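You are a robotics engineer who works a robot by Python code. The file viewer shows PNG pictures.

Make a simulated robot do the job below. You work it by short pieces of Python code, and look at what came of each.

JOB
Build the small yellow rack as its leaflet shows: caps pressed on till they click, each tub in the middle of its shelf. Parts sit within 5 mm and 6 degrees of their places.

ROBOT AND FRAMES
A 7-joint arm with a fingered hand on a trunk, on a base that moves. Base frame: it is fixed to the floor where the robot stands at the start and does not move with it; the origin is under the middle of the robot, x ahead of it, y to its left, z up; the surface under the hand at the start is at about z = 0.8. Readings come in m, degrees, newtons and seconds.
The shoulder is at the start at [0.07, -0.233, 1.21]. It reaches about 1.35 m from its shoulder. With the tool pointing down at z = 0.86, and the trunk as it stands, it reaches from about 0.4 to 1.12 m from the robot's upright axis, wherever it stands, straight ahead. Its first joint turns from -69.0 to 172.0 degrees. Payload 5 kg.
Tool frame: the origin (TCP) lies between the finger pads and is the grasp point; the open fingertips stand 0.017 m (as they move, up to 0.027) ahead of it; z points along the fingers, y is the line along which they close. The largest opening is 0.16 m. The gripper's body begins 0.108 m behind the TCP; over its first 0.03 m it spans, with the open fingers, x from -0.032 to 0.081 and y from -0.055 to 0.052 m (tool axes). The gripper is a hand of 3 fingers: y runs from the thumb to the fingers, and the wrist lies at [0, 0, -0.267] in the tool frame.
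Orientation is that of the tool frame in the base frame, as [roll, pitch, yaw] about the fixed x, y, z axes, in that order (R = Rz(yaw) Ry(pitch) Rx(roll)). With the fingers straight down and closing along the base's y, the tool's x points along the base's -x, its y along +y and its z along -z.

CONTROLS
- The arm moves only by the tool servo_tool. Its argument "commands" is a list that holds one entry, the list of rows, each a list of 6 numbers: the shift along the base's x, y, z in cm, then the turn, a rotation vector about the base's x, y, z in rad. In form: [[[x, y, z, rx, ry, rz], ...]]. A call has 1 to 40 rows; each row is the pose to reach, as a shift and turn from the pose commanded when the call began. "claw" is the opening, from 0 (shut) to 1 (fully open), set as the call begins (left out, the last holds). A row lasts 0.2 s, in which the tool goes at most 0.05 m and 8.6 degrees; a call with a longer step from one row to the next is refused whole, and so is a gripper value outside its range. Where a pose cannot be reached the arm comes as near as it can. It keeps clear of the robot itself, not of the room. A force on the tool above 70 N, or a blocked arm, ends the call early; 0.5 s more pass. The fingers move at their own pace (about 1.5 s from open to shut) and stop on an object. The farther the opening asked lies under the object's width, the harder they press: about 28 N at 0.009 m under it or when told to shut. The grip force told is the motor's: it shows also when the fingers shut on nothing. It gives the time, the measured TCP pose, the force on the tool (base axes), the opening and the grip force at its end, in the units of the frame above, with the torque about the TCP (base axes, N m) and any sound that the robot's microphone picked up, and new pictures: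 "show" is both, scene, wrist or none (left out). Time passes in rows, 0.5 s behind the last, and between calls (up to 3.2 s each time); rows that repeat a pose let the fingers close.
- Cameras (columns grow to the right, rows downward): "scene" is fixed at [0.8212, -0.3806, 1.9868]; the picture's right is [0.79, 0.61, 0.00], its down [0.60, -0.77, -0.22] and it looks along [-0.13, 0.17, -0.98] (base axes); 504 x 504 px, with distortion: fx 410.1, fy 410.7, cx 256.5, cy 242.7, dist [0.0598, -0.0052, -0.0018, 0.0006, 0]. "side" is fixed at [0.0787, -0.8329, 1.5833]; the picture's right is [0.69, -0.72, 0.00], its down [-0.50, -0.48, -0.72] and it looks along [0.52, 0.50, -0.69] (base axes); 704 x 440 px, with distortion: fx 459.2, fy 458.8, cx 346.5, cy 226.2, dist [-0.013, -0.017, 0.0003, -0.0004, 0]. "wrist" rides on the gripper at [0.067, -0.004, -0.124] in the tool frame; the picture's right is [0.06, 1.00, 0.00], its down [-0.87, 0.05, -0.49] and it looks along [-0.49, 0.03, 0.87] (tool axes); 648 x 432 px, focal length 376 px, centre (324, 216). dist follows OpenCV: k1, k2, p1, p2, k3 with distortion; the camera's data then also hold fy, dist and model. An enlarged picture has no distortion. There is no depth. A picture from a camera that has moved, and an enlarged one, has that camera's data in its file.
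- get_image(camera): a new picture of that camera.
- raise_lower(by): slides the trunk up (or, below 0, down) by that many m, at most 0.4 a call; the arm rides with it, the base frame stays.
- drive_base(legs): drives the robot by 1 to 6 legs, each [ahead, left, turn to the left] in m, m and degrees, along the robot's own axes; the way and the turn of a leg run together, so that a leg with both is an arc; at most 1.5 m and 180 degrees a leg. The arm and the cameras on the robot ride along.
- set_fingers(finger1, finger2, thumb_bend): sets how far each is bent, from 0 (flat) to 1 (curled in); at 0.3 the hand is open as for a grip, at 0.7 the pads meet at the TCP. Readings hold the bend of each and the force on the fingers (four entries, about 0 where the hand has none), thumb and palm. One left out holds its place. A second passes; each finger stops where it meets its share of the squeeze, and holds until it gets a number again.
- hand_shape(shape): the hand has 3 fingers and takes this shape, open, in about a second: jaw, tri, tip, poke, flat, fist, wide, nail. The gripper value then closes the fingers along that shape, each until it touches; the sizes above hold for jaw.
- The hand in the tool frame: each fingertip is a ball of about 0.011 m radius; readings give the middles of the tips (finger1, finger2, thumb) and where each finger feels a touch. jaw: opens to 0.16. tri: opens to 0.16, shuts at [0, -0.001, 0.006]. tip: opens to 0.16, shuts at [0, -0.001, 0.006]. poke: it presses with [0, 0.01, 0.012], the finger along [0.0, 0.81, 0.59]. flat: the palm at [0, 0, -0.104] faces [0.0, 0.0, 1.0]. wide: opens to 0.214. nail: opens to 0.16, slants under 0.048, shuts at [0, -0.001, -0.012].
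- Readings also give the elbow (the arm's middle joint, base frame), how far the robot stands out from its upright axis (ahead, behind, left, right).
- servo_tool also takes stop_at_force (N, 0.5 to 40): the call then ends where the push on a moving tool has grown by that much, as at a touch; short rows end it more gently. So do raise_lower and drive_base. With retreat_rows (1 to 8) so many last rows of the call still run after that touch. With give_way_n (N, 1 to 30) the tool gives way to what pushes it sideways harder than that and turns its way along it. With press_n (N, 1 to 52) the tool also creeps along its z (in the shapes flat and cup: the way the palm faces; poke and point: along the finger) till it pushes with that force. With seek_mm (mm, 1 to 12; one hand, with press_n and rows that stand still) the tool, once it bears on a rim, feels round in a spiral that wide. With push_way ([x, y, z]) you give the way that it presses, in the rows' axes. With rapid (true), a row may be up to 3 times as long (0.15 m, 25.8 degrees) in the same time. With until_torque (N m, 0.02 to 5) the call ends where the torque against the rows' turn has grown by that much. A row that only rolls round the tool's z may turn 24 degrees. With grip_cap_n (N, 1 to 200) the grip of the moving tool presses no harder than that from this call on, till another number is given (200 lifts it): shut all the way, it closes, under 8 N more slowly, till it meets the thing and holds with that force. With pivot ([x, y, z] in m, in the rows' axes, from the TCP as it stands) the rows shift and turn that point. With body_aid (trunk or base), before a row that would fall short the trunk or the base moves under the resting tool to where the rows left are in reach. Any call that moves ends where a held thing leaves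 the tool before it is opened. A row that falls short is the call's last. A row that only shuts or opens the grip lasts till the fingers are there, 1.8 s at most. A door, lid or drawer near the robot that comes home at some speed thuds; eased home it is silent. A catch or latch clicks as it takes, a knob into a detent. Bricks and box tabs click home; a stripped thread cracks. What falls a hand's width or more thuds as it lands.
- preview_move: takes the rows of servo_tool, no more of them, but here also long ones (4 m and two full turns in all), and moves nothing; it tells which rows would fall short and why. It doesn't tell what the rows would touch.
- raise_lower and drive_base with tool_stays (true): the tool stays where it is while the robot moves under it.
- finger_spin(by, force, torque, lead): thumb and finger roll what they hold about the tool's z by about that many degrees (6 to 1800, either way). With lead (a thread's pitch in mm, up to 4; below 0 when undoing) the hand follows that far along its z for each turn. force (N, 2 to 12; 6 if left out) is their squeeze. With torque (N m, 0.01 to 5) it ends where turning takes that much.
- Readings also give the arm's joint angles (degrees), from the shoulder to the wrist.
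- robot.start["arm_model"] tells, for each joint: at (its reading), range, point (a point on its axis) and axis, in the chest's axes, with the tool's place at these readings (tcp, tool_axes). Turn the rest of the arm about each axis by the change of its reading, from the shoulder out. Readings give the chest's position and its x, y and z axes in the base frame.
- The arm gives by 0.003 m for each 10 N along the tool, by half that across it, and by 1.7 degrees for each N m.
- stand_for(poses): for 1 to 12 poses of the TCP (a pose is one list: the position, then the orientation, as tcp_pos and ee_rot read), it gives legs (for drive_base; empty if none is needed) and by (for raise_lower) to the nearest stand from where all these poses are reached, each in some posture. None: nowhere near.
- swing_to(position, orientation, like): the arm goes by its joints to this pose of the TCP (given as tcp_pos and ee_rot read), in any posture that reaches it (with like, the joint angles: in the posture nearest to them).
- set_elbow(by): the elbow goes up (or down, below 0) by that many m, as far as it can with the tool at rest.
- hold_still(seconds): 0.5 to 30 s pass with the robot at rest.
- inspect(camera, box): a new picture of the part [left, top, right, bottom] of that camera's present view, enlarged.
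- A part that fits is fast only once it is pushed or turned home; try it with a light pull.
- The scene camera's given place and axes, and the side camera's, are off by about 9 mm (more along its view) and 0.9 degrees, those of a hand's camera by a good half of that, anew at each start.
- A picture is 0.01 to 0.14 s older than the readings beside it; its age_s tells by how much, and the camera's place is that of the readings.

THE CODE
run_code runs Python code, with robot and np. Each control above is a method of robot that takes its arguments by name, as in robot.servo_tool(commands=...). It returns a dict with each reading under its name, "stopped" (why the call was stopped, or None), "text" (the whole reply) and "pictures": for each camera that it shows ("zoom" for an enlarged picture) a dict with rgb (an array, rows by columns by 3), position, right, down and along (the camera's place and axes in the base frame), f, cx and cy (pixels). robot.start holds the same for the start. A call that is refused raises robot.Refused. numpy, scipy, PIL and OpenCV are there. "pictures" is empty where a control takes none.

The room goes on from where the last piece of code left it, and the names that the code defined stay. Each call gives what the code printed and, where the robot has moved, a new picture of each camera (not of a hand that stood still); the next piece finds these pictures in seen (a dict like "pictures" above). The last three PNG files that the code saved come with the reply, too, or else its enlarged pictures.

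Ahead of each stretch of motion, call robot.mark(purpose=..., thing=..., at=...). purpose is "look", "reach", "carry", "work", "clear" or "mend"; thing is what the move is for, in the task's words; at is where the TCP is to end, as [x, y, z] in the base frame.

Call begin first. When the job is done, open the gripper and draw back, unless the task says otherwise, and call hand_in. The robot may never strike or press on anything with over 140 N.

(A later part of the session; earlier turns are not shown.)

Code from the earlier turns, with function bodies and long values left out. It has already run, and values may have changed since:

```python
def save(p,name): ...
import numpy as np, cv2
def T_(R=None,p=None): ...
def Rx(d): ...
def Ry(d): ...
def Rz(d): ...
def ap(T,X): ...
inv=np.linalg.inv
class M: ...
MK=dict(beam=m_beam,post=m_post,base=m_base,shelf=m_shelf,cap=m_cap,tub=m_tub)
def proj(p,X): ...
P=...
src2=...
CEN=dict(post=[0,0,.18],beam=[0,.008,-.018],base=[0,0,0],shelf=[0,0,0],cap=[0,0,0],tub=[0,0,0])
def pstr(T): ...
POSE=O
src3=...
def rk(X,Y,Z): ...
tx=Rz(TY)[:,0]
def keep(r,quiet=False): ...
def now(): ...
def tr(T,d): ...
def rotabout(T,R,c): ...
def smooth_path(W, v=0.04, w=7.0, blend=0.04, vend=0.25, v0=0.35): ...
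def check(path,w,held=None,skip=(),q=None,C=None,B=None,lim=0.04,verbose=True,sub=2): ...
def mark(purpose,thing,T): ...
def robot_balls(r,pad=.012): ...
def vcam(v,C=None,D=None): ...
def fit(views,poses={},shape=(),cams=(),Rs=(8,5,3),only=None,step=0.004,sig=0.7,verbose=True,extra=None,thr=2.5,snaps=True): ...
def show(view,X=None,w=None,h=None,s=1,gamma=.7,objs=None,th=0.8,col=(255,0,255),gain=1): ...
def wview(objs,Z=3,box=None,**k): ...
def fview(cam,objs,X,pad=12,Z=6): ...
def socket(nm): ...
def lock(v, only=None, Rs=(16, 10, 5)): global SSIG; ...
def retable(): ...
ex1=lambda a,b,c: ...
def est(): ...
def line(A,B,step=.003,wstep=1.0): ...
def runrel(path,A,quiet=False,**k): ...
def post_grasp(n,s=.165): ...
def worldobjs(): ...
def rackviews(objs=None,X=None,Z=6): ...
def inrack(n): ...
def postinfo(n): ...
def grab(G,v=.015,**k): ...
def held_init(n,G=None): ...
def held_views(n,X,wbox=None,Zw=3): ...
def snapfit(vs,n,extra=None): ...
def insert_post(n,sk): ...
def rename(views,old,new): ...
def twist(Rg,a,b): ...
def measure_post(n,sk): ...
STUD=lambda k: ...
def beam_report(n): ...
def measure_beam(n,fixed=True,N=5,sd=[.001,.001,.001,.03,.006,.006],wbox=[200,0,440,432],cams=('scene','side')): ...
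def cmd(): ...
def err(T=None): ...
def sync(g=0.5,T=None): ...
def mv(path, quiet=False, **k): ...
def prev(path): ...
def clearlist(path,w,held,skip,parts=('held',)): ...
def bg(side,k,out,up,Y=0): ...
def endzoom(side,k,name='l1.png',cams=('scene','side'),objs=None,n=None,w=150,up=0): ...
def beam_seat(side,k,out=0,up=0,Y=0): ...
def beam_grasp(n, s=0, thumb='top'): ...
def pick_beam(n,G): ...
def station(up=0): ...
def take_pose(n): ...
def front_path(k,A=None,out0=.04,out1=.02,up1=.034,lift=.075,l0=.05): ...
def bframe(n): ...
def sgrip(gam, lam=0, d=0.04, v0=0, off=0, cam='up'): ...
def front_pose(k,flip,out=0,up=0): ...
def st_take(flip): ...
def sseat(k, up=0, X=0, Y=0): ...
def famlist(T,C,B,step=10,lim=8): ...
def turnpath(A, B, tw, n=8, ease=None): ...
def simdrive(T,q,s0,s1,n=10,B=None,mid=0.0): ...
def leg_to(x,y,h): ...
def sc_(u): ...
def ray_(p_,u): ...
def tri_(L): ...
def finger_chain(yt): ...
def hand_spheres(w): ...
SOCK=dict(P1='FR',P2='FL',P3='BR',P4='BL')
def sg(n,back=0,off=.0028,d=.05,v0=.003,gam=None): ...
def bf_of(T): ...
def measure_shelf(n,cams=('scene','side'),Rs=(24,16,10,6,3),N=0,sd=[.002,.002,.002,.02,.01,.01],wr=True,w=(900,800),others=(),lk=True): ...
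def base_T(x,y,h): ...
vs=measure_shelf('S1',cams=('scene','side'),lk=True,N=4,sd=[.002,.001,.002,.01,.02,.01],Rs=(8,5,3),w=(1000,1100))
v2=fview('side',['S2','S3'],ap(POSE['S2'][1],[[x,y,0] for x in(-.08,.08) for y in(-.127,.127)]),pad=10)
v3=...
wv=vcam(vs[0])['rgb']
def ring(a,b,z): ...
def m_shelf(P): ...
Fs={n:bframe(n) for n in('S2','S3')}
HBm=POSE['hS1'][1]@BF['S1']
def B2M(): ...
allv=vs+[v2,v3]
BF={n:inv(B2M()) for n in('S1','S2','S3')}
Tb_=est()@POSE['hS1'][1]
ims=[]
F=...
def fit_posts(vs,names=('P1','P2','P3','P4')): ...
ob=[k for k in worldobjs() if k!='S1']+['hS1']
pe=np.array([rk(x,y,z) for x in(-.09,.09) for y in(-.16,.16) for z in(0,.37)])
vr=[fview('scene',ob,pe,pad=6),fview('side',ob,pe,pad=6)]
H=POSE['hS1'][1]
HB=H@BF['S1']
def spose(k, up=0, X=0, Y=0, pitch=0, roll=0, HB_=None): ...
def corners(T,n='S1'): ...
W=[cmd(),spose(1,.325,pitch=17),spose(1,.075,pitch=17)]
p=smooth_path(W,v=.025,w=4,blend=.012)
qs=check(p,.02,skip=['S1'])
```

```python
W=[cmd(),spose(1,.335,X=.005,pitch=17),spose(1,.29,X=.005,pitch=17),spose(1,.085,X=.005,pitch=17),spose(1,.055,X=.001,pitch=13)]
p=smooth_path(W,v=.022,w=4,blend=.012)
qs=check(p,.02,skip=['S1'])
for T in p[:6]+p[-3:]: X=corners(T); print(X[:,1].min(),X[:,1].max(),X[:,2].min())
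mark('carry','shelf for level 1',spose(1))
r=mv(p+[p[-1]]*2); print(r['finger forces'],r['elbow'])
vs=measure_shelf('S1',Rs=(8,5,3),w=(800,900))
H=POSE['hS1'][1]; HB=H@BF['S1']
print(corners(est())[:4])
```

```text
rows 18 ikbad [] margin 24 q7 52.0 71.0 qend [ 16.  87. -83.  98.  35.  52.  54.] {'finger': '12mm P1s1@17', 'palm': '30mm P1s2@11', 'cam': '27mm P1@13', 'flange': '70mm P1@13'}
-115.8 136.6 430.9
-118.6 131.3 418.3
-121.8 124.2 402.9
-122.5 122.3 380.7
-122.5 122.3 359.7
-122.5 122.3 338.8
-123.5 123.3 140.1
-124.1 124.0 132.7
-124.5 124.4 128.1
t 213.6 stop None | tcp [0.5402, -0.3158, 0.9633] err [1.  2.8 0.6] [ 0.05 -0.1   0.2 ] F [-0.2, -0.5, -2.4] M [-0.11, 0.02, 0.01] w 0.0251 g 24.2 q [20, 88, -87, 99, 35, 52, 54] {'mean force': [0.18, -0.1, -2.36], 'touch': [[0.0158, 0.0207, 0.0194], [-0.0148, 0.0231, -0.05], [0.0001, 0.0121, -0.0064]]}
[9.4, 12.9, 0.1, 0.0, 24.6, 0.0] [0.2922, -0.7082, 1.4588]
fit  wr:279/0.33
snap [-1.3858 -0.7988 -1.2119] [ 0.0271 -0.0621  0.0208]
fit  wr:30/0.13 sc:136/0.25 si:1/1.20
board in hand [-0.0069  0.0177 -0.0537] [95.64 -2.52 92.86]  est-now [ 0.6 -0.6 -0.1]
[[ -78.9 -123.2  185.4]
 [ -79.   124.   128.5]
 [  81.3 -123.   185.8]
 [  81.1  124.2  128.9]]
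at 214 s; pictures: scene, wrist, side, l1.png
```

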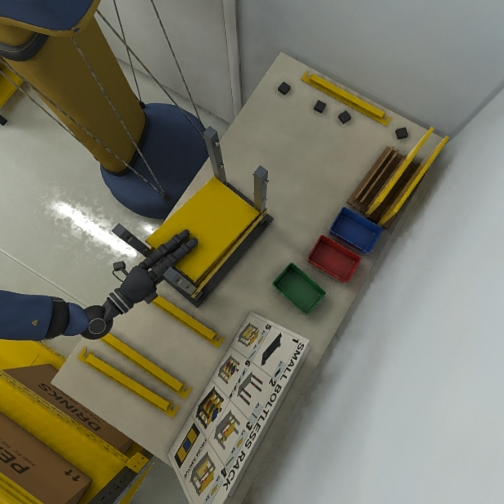

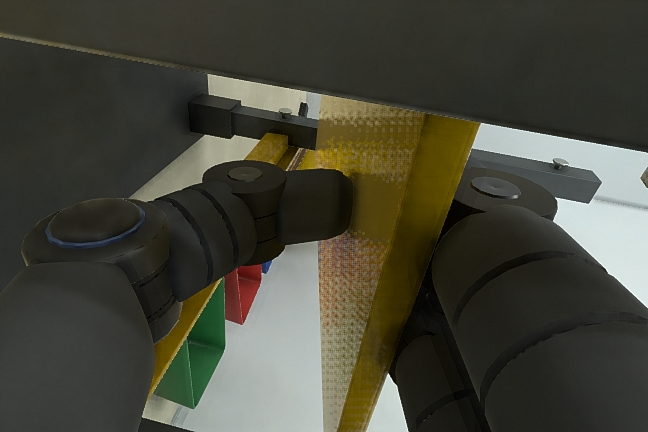

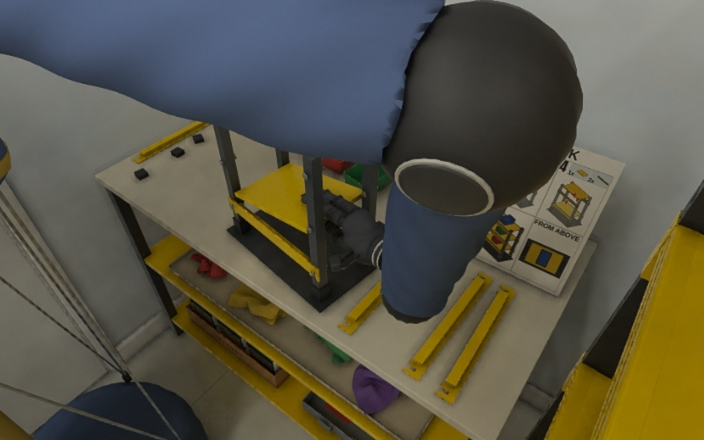

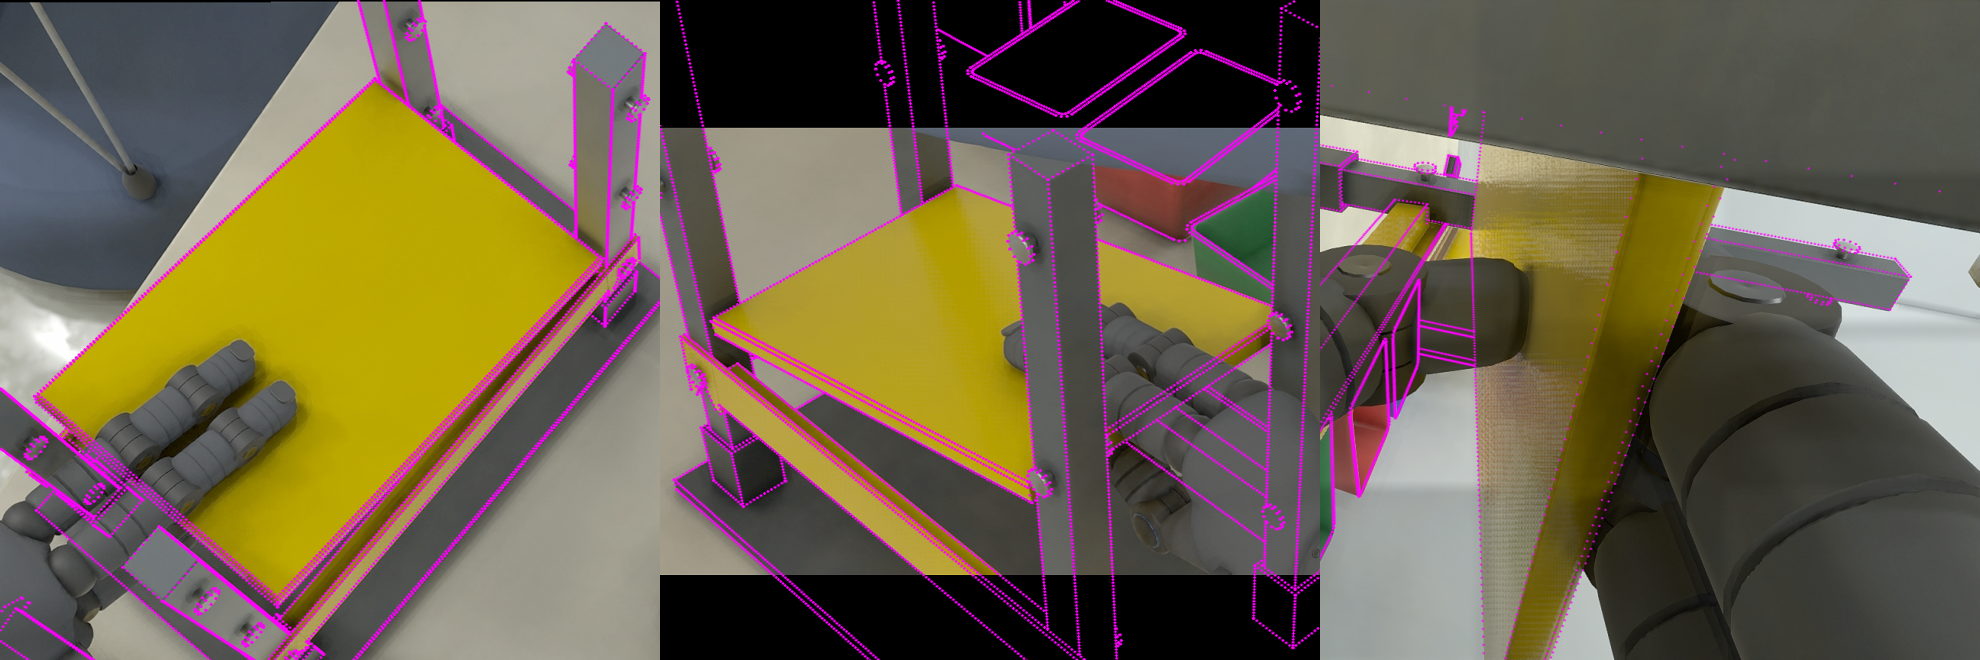

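```python
for v in vs: v['balls_']=v.get('balls',()); 
vs[2]['balls']=[b for b in vs[2]['balls'] if b[1]<.05]
print([ (np.round(b[0],2),b[1]) for b in vs[2]['balls_']][:30])
fit(vs+vr,{'B2':'full','B5':'full'},only=['B2','B5'],Rs=(4,3,2.5))
fit(vs,{'hS1':'full'},only=['hS1'],Rs=(4,3,2.5))
def flanges(b,f):
    Ti=inv(POSE['base'][1])
    for n in(b,f):
        X=ap(Ti@POSE[n][1],[[x,y,z] for x in(-.127,.127) for y,z in((P['bt'],0),(P['bt'],-P['bw0']),(P['bD'],-P['bw0']))])*1000
        print(n,'flange top / ledge root / ledge rim:',X[:3].round(1).tolist(),X[3:].round(1).tolist())
flanges('B2','B5')
H=POSE['hS1'][1]; HB=H@BF['S1']; print(pstr(HB)); print(corners(est())[:4]); print(corners(cmd())[:4])
```

```text
[(array([ 0.53, -0.42,  0.94]), np.float64(0.019125)), (array([ 0.53, -0.41,  0.93]), np.float64(0.01925)), (array([ 0.53, -0.39,  0.93]), np.float64(0.019375)), (array([ 0.54, -0.38,  0.92]), np.float64(0.0195)), (array([ 0.54, -0.37,  0.92]), np.float64(0.019)), (array([ 0.54, -0.36,  0.92]), np.float64(0.018500000000000003)), (array([ 0.54, -0.35,  0.93]), np.float64(0.018000000000000002)), (array([ 0.54, -0.34,  0.93]), np.float64(0.0175)), (array([ 0.54, -0.33,  0.93]), np.float64(0.017125)), (array([ 0.54, -0.33,  0.93]), np.float64(0.01675)), (array([ 0.54, -0.32,  0.94]), np.float64(0.016375)), (array([ 0.54, -0.31,  0.94]), np.float64(0.016)), (array([ 0.51, -0.4 ,  1.01]), np.float64(0.01875)), (array([ 0.51, -0.39,  1.01]), np.float64(0.0185)), (array([ 0.52, -0.37,  1.  ]), np.float64(0.01825)), (array([ 0.52, -0.36,  1.  ]), np.float64(0.018)), (array([ 0.52, -0.35,  1.  ]), np.float64(0.01775)), (array([ 0.52, -0.34,  0.99]), np.float64(0.0175)), (array([ 0.52, -0.33,  0.99]), np.float64(0.01725)), (array([ 0.52, -0.32,  0.98]), np.float64(0.017)),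 (array([ 0.52, -0.31,  0.98]), np.float64(0.01675)), (array([ 0.53, -0.31,  0.98]), np.float64(0.0165)), (array([ 0.53, -0.3 ,  0.98]), np.float64(0.01625)), (array([ 0.53, -0.29,  0.97]), np.float64(0.016)), (array([ 0.54, -0.4 ,  1.02]), np.float64(0.01875)), (array([ 0.54, -0.39,  1.01]), np.float64(0.0185)), (array([ 0.55, -0.37,  1.01]), np.float64(0.01825)), (array([ 0.55, -0.36,  1.  ]), np.float64(0.018)), (array([ 0.55, -0.35,  1.  ]), np.float64(0.01775)), (array([ 0.55, -0.34,  0.99]), np.float64(0.0175))]
fit  wr:23/0.56 sc:132/0.29 si:98/0.33 sc:162/0.20 si:241/0.34
fit  wr:29/0.39 sc:137/0.26 si:108/0.45
B2 flange top / ledge root / ledge rim: [[81.0, -127.1, 111.9], [81.8, -127.1, 101.8], [69.6, -127.1, 100.9]] [[81.2, 126.9, 112.1], [82.0, 126.9, 102.1], [69.8, 126.9, 101.1]]
B5 flange top / ledge root / ledge rim: [[-81.3, 126.7, 112.5], [-81.5, 126.7, 102.5], [-69.2, 126.7, 102.2]] [[-81.1, -127.3, 112.4], [-81.3, -127.3, 102.3], [-69.1, -127.3, 102.0]]
[-0.007   0.0178 -0.0535] [95.67 -2.66 92.87]
[[ -78.7 -123.2  185.9]
 [ -79.   123.8  128.3]
 [  81.4 -122.9  186.2]
 [  81.1  124.   128.6]]
[[ -80.4 -125.   185.2]
 [ -80.4  121.9  127.5]
 [  79.7 -125.   185.2]
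 [  79.8  121.9  127.5]]
at 214 s; pictures: none, as the robot has not moved
```

```python
W=[cmd(),spose(1,.026,X=-.0017,Y=-.0005,pitch=3,roll=5),spose(1,.0105,X=-.0017,Y=-.0005,pitch=0,roll=5),spose(1,.010,X=.0008,Y=-.0005,pitch=0,roll=5)]
p=smooth_path(W,v=.006,w=2,blend=.002,vend=.3)
qs=check(p,.02,skip=['S1'])
for T in p: X=corners(T); print(X[:,0].min(),X[:,0].max(),'|',X[:,1].min(),X[:,1].max(),'|',X[:4,2])
r=mv(p+[p[-1]]*2); print(r['finger forces'],r['elbow'])
_rb=robot_balls
def fv(c,ob,pe,pad=10):
    v=fview(c,ob,pe,pad=pad)
    if c=='side': v['balls']=[b for b in v['balls'] if b[1]<.06]
    return v
def shelf_state(n,k,Rs=(6,4,2.5),held=True):
    nm='h'+n if held else n
    Tw=(now()@POSE[nm][1]) if held else POSE[n][1]
    pe=ap(Tw,[[x,y,0] for x in(-.095,.095) for y in(-.15,.15)]); ob=[a for a in worldobjs() if a!=n]+[nm]
    vs=[fv(c,ob,pe) for c in('scene','side')]
    if held:
        vw=wview(ob,Z=2); lock(vw,[a for a in ob if a!=nm]); vs.append(vw)
    fit(vs,{nm:'full'},only=[nm],Rs=Rs)
    Tw=(est()@POSE[nm][1]) if held else POSE[n][1]
    X=ap(inv(POSE['base'][1])@Tw,[[x*P['sW']/2,y*P['sL']/2,0] for x in(-1,1) for y in(-1,1)])*1000; X[:,2]-=101.5+120*(k-1); print(X.round(1))
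    if held: print('in hand',pstr(POSE[nm][1]@BF[n]),'est-cmd',((est()[:3,3]-cmd()[:3,3])*1000).round(1))
    ims=[np.hstack([show(v,ap(Tw,[x*P['sW']/2,y*P['sL']/2,.0045]),150,150,3.2,gamma=.7,objs=[nm])[:480,:480] for x in(-1,1) for y in(-1,1)]) for v in vs[:2]]
    save(np.vstack(ims),'l1.png'); return vs
vs=shelf_state('S1',1)
```

```text
rows 13 ikbad [] margin 26 q7 56.0 77.0 qend [  5.  73. -75.  81.  57.  62.  77.] {'finger': '13mm P1s1@0', 'palm': '21mm B1l@12', 'flange': '39mm B1l@12', 'wrist': '28mm B3l@12', 'cam': '24mm B5h1@12'}
-80.6 79.7 | -125.3 124.2 | [182.2 127.5 181.2 126.5]
-80.9 79.6 | -125.7 124.8 | [177.3 127.5 174.8 125. ]
-81.2 79.5 | -126.2 125.5 | [171.4 127.5 167.  123.1]
-81.5 79.3 | -126.6 126.0 | [165.4 127.6 159.1 121.3]
-81.7 79.1 | -127.0 126.4 | [159.5 127.6 151.3 119.5]
-81.8 78.9 | -127.3 126.6 | [153.5 127.7 143.4 117.7]
-81.9 78.7 | -127.5 126.7 | [147.5 127.8 135.6 115.9]
-81.9 78.4 | -127.7 126.7 | [141.5 127.8 127.7 114. ]
-81.9 78.4 | -127.6 126.6 | [135.1 125.4 121.1 111.5]
-81.9 78.4 | -127.5 126.5 | [128.7 122.9 114.7 108.9]
-81.9 78.4 | -127.4 126.4 | [123.2 120.7 109.2 106.7]
-81.6 78.7 | -127.3 126.3 | [119.2 119.  105.2 105.1]
-79.4 80.9 | -127.3 126.3 | [118.5 118.5 104.5 104.5]
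t 216.8 stop None | tcp [0.5409, -0.3166, 0.8996] err [ 1.9  0.4 -1.7] [-0.06  0.   -0.01] F [0.0, -0.7, -1.9] M [-0.22, -0.02, 0.02] w 0.0253 g 20.7 q [11, 73, -83, 80, 63, 61, 80] {'mean force': [0.15, 0.23, -1.98], 'touch': [[0.0163, 0.0211, 0.0183], [-0.0153, 0.0232, -0.0505], [-0.0014, 0.0108, -0.0048]]}
[7.8, 11.1, 0.0, 0.0, 21.2, 0.0] [0.3018, -0.6724, 1.3156]
fit  wr:267/0.60
snap [-1.5771 -2.2372 -0.2727] [ 0.008  -0.2398  0.2878]
fit  sc:96/0.37 si:0/0.00 wr:21/0.79
[[ -77.2 -129.    14.7]
 [ -77.2  124.5   19.8]
 [  82.1 -128.7   -1. ]
 [  82.2  124.8    4.1]]
in hand [-0.0077  0.0171 -0.0554] [95.72 -1.6  93.63] est-cmd [ 1.6  0.2 -2.4]
at 217 s; pictures: scene, wrist, side, l1.png
```

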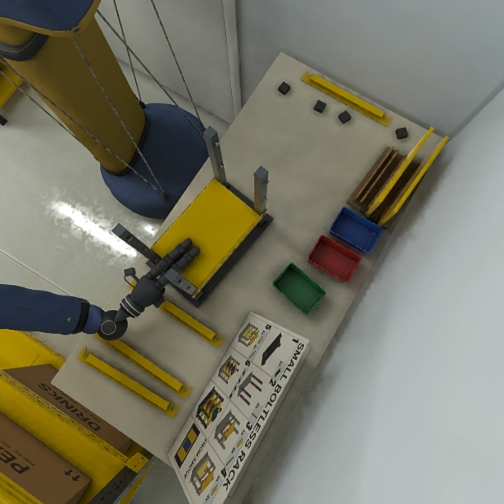

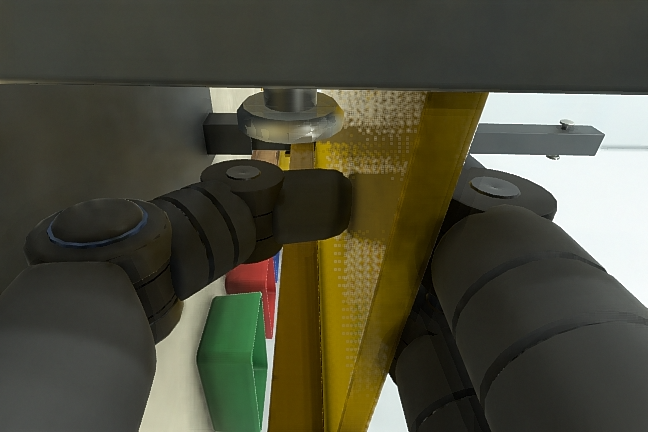

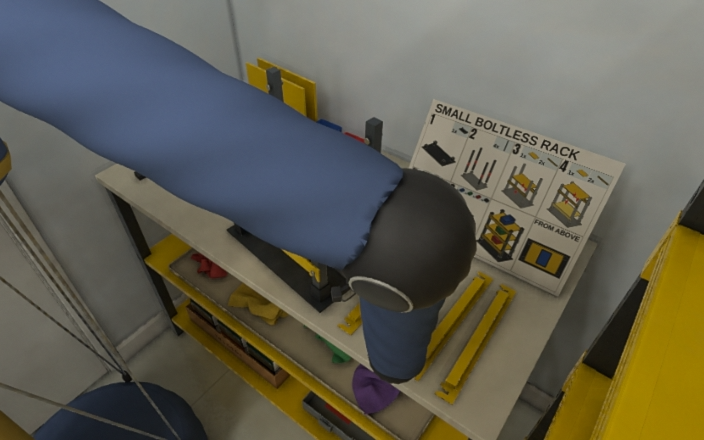

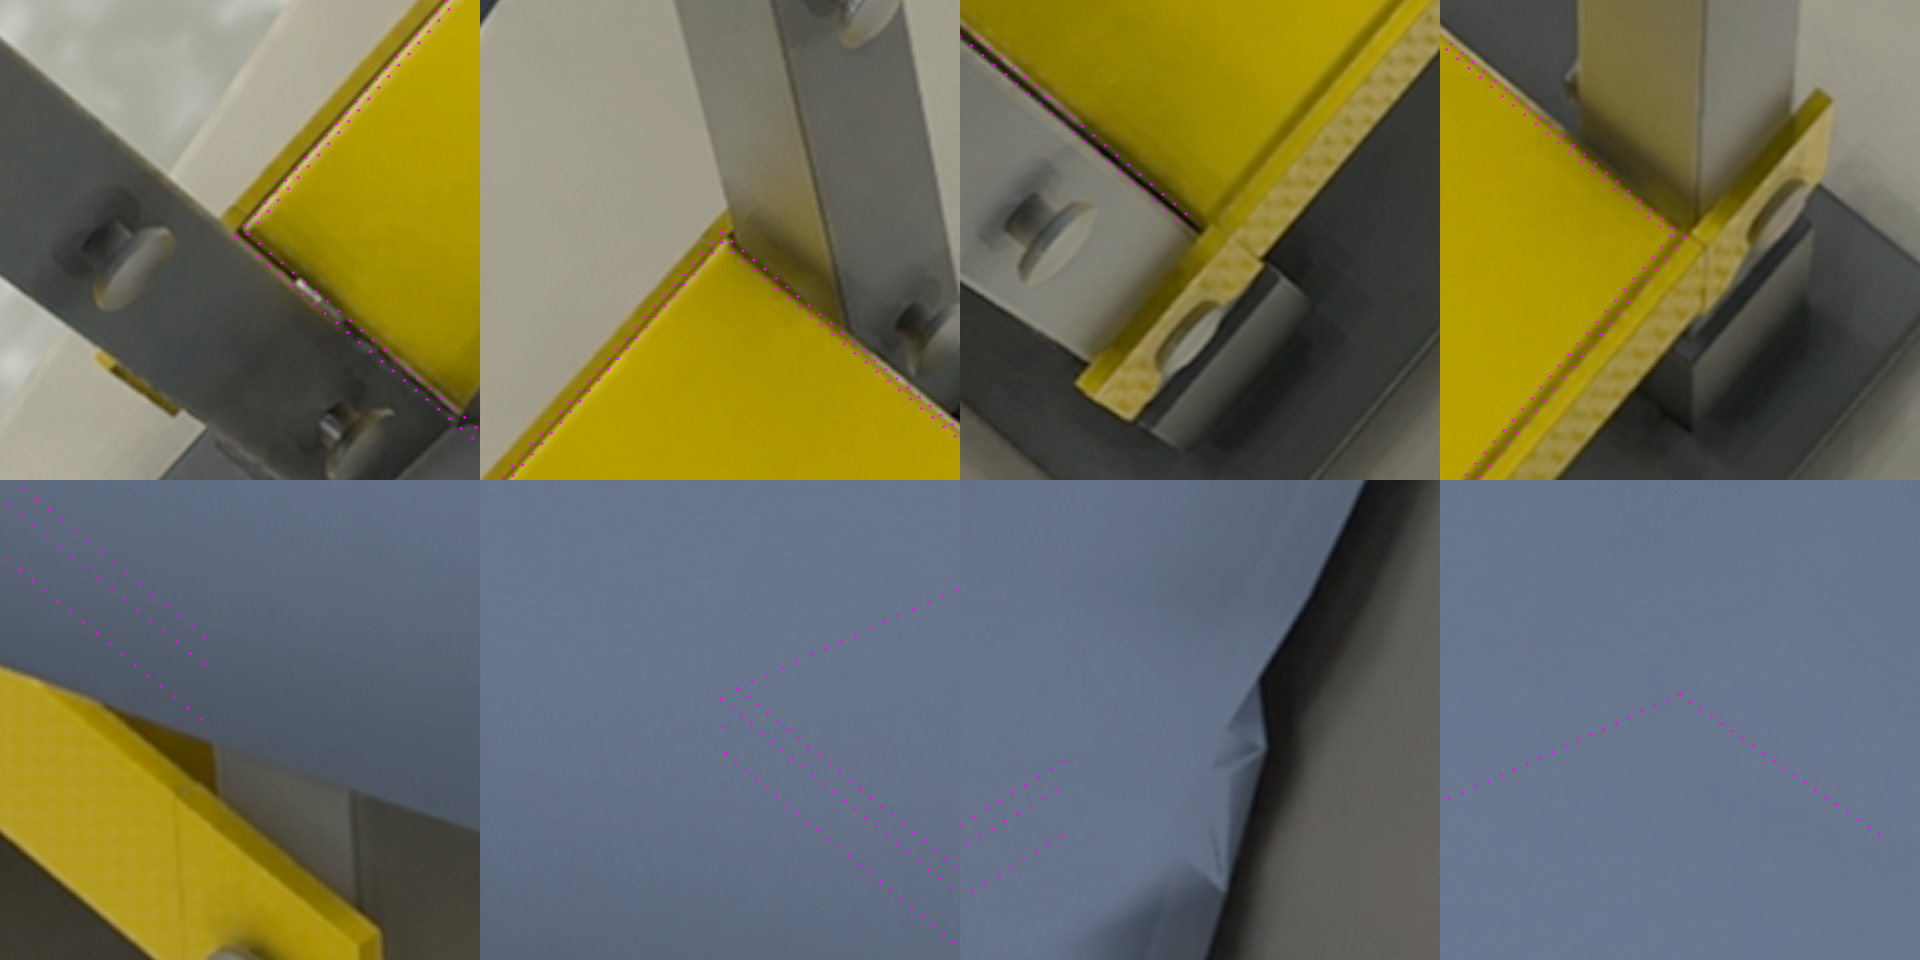

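```python
POSE['hS1'][1]=H.copy()
p=line(cmd(),spose(1,.0005,X=.0003,Y=-.0002),.002)
p=smooth_path([cmd(),spose(1,.0005,X=.0003,Y=-.0002)],v=.003,w=1.3,vend=.4); print(len(p))
r=mv(p+[p[-1]]*3); print(r['finger forces'],r['elbow'])
vs=shelf_state('S1',1,Rs=(4,2.5))
save(show(vs[2]),'l2.png')
```

```text
6
t 218.7 stop None | tcp [0.5395, -0.3173, 0.8914] err [-0.4 -0.6 -0.2] [-0.17 -0.01  0.19] F [-0.1, 0.2, 3.9] M [-0.45, 0.03, 0.0] w 0.0254 g 24.8 q [11, 72, -83, 78, 65, 61, 77] {'mean force': [-0.21, -1.28, 3.05], 'touch': [[0.0159, 0.0219, 0.0191], [-0.0149, 0.0228, -0.0499], [-0.0003, 0.0123, -0.0067]]}
[11.2, 16.0, 0.0, 0.1, 23.2, 0.0] [0.3036, -0.6664, 1.3001]
fit  wr:289/0.33
snap [-0.7097 -0.9668 -0.2274] [-0.0063 -0.0885 -0.0427]
fit  sc:80/0.22 si:0/0.00 wr:20/0.47
[[ -79.5 -128.6   -1.7]
 [ -79.9  125.    -0.7]
 [  80.6 -128.4    0.5]
 [  80.3  125.2    1.5]]
in hand [-0.0068  0.0179 -0.0537] [95.66 -2.16 92.08] est-cmd [ 0.2 -1.4 -1.4]
at 219 s; pictures: scene, wrist, side, l1.png, l2.png
```

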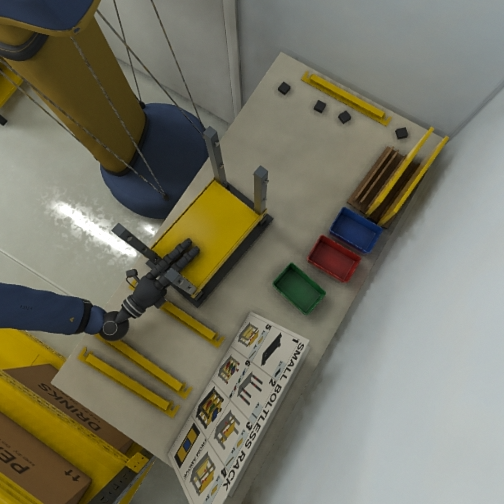

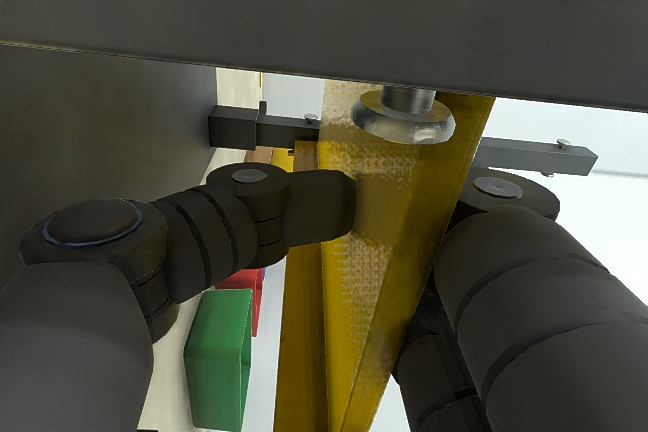

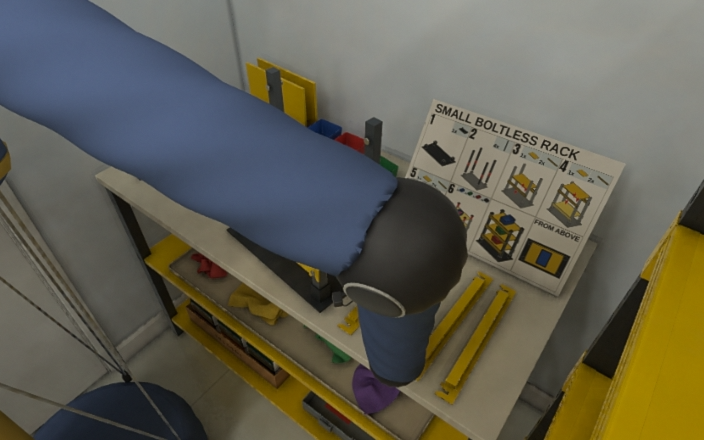

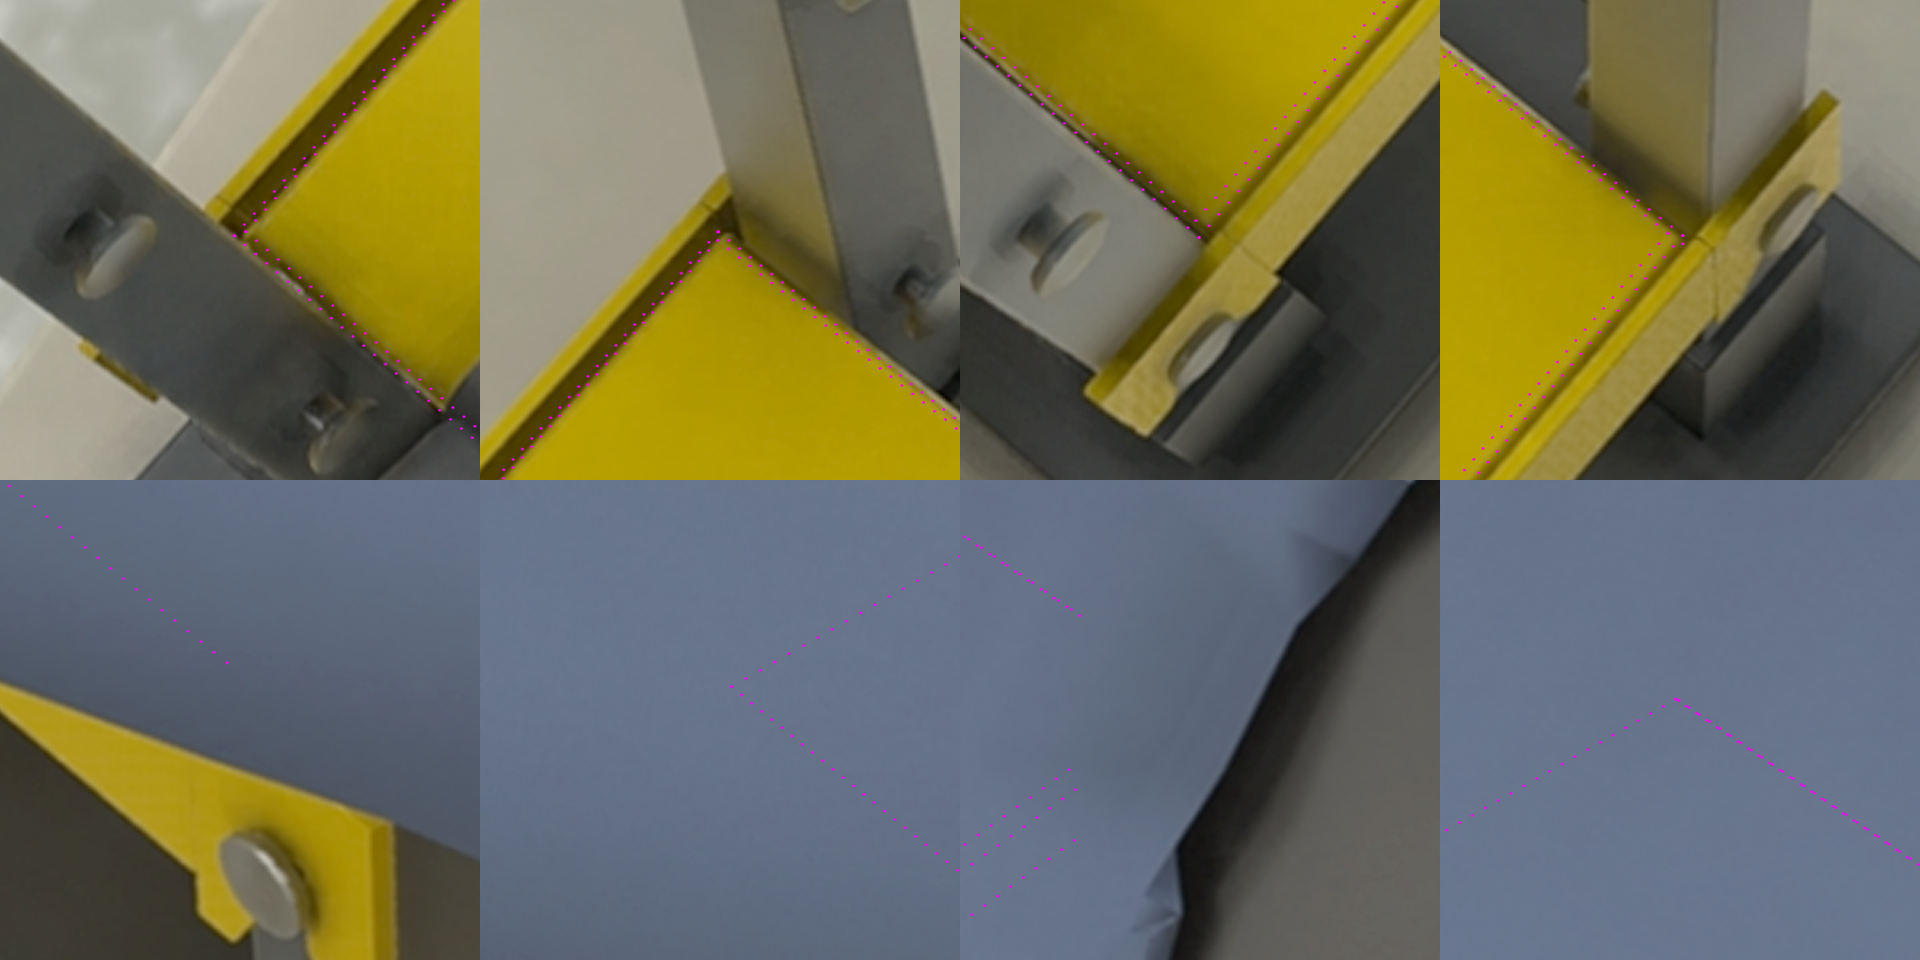

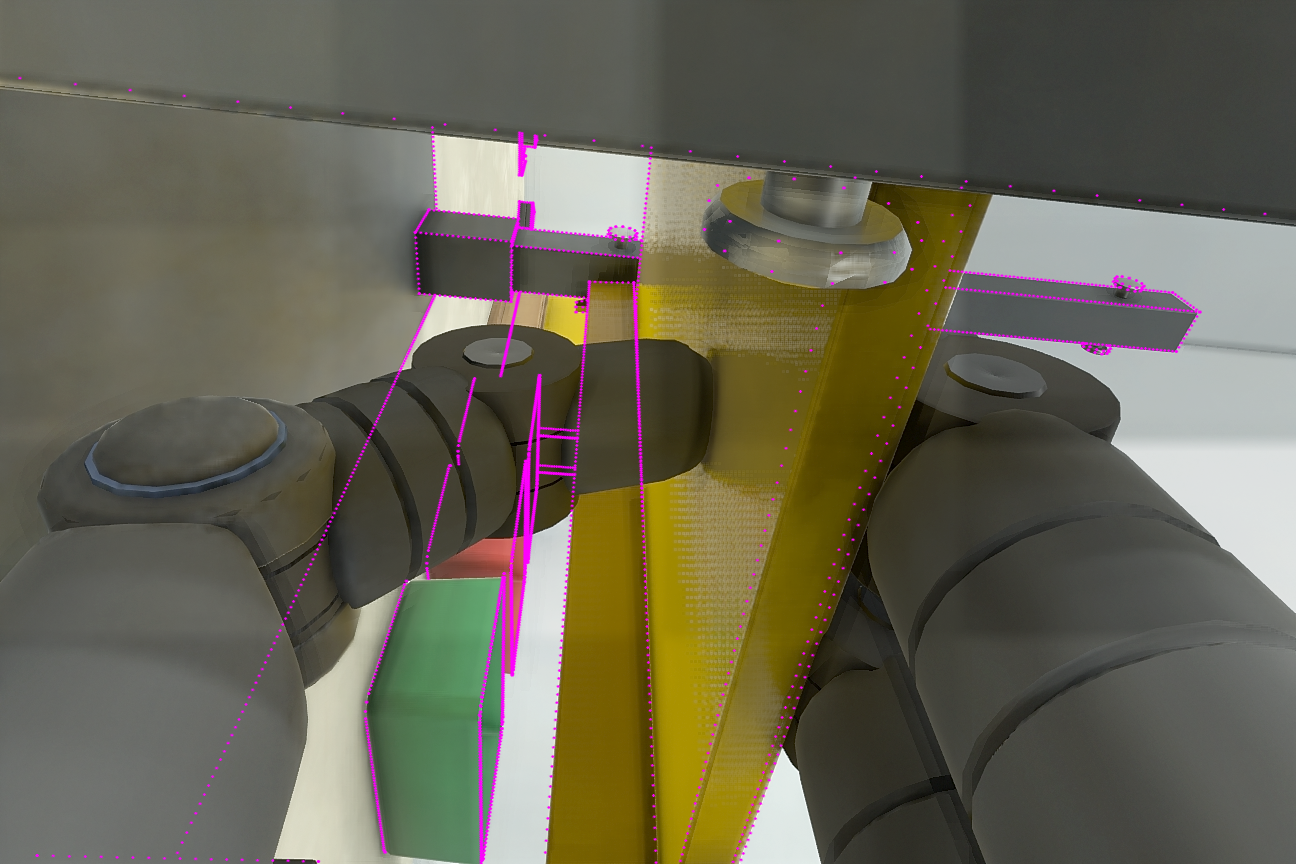

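```python
POSE['S1'][1]=sseat(1)@B2M()
A=cmd(); eY=POSE['base'][1][:3,1]
out=tr(A,-.085*eY+[0,0,.012])
mark('clear','shelf for level 1',out)
r=keep(robot.set_fingers(finger1=.53,finger2=.53,thumb_bend=.68))
print(r['bend'],r['fingertips'],r['finger forces'])
vw=wview(worldobjs(),Z=2); save(show(vw),'l1.png')
```

```text
t 220.0 stop None | tcp [0.5411, -0.317, 0.889] [87.4, 2.7, 172.6] F [-0.1, 0.6, -0.1] M [-0.01, 0.01, 0.02] w 0.0575 g 0.1 q [10.8, 71.6, -83.1, 78.3, 64.9, 61.6, 77.1] {'mean force': [-0.04, -0.38, 0.98]}
[0.46, 0.46, 0.68] [[0.0158, 0.055, 0.016], [-0.0148, 0.0556, 0.0163], [0.0002, -0.015, 0.0043]] [0.1, 0.0, 0.1, 0.1, 0.0, 0.0]
at 220 s; pictures: scene, wrist, side, l1.png
```

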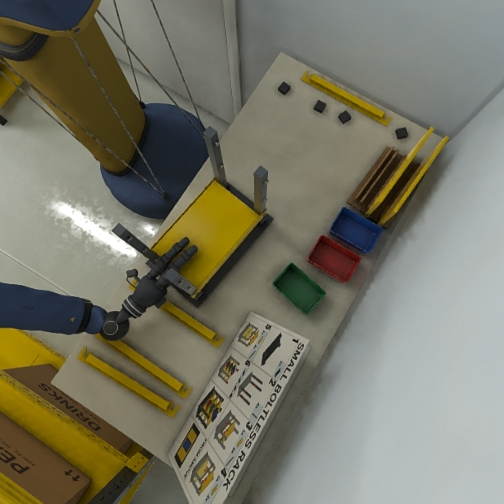

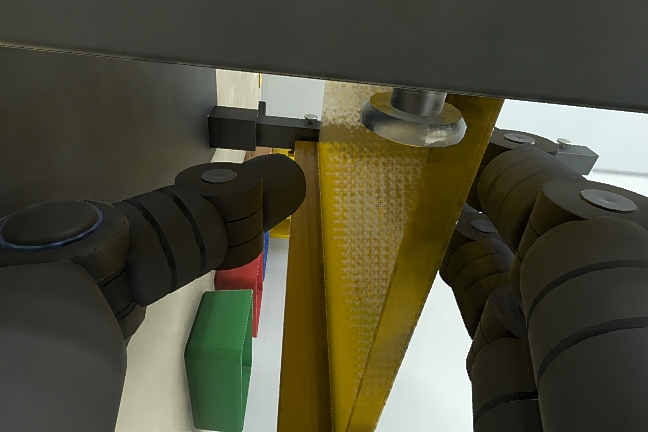

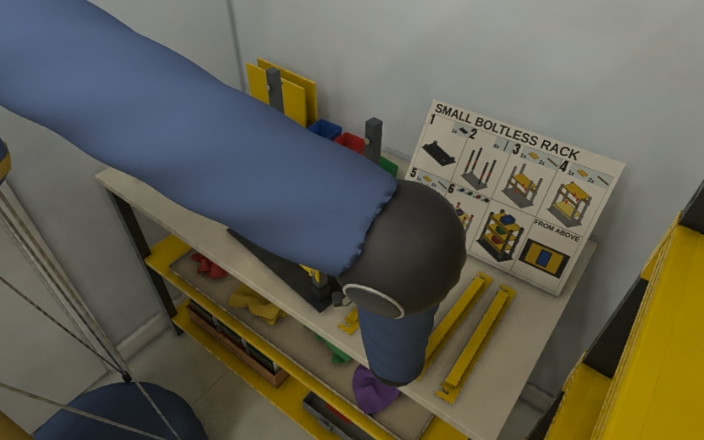

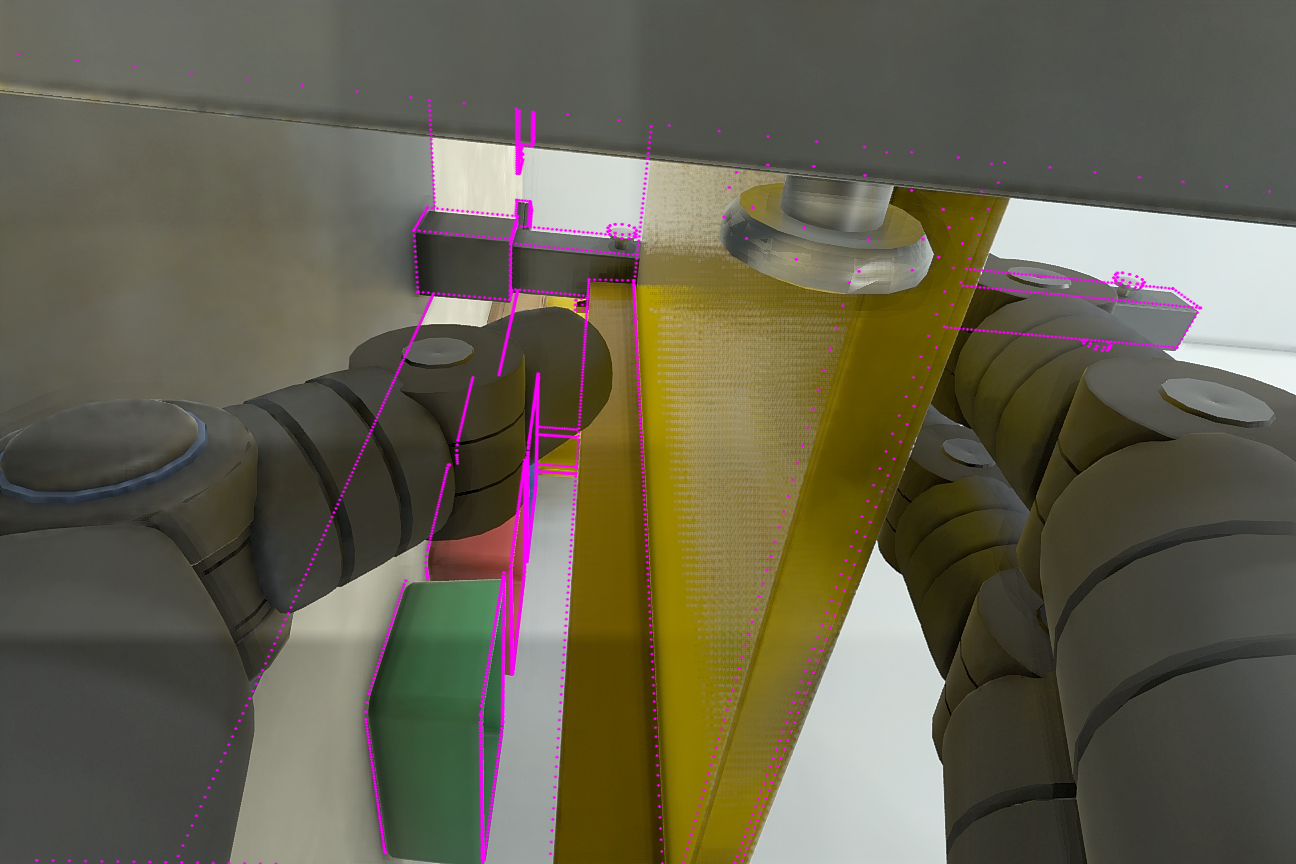

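```python
va=fview('scene',['B6'],np.array([[.2,.4,0],[.5,.45,0],[.2,.4,.9],[.9,.5,.9],[.5,.3,.8],[.9,.5,1.2]]),pad=10)
vb=fview('side',['B6'],np.array([[.1,.4,0],[.5,.45,0],[.2,.4,.9],[.45,.45,.9]]),pad=10)
def overlay_lines(v,lines,s=1):
    pc=vcam(v); im=(255*(pc['rgb']/255.)**.6).astype(np.uint8).copy()
    for A_,B_,col in lines:
        for u in proj(pc,np.linspace(A_,B_,60)):
            if 0<=u[0]<im.shape[1] and 0<=u[1]<im.shape[0]: cv2.circle(im,(int(u[0]),int(u[1])),1,col,-1)
    return im
c0=np.array([.912,.484,0])
lines=[(c0,c0-.9*tx,(255,0,255)),(c0,c0+[0,0,1.5],(255,0,255)),(c0+[0,0,.1],c0-.9*tx+[0,0,.1],(0,255,255)),(c0+[0,0,.8],c0-.9*tx+[0,0,.8],(255,0,0)),(np.array([.340,.382,.8]),np.array([.340,.382,.8])+.56*tx,(0,255,0))]
a_=overlay_lines(va,lines); b_=overlay_lines(vb,lines); print(a_.shape,b_.shape)
save(a_,'l1.png'); save(b_,'l2.png')
```

```text
(1066, 1547, 3) (1619, 1151, 3)
at 220 s; pictures: l1.png, l2.png
```

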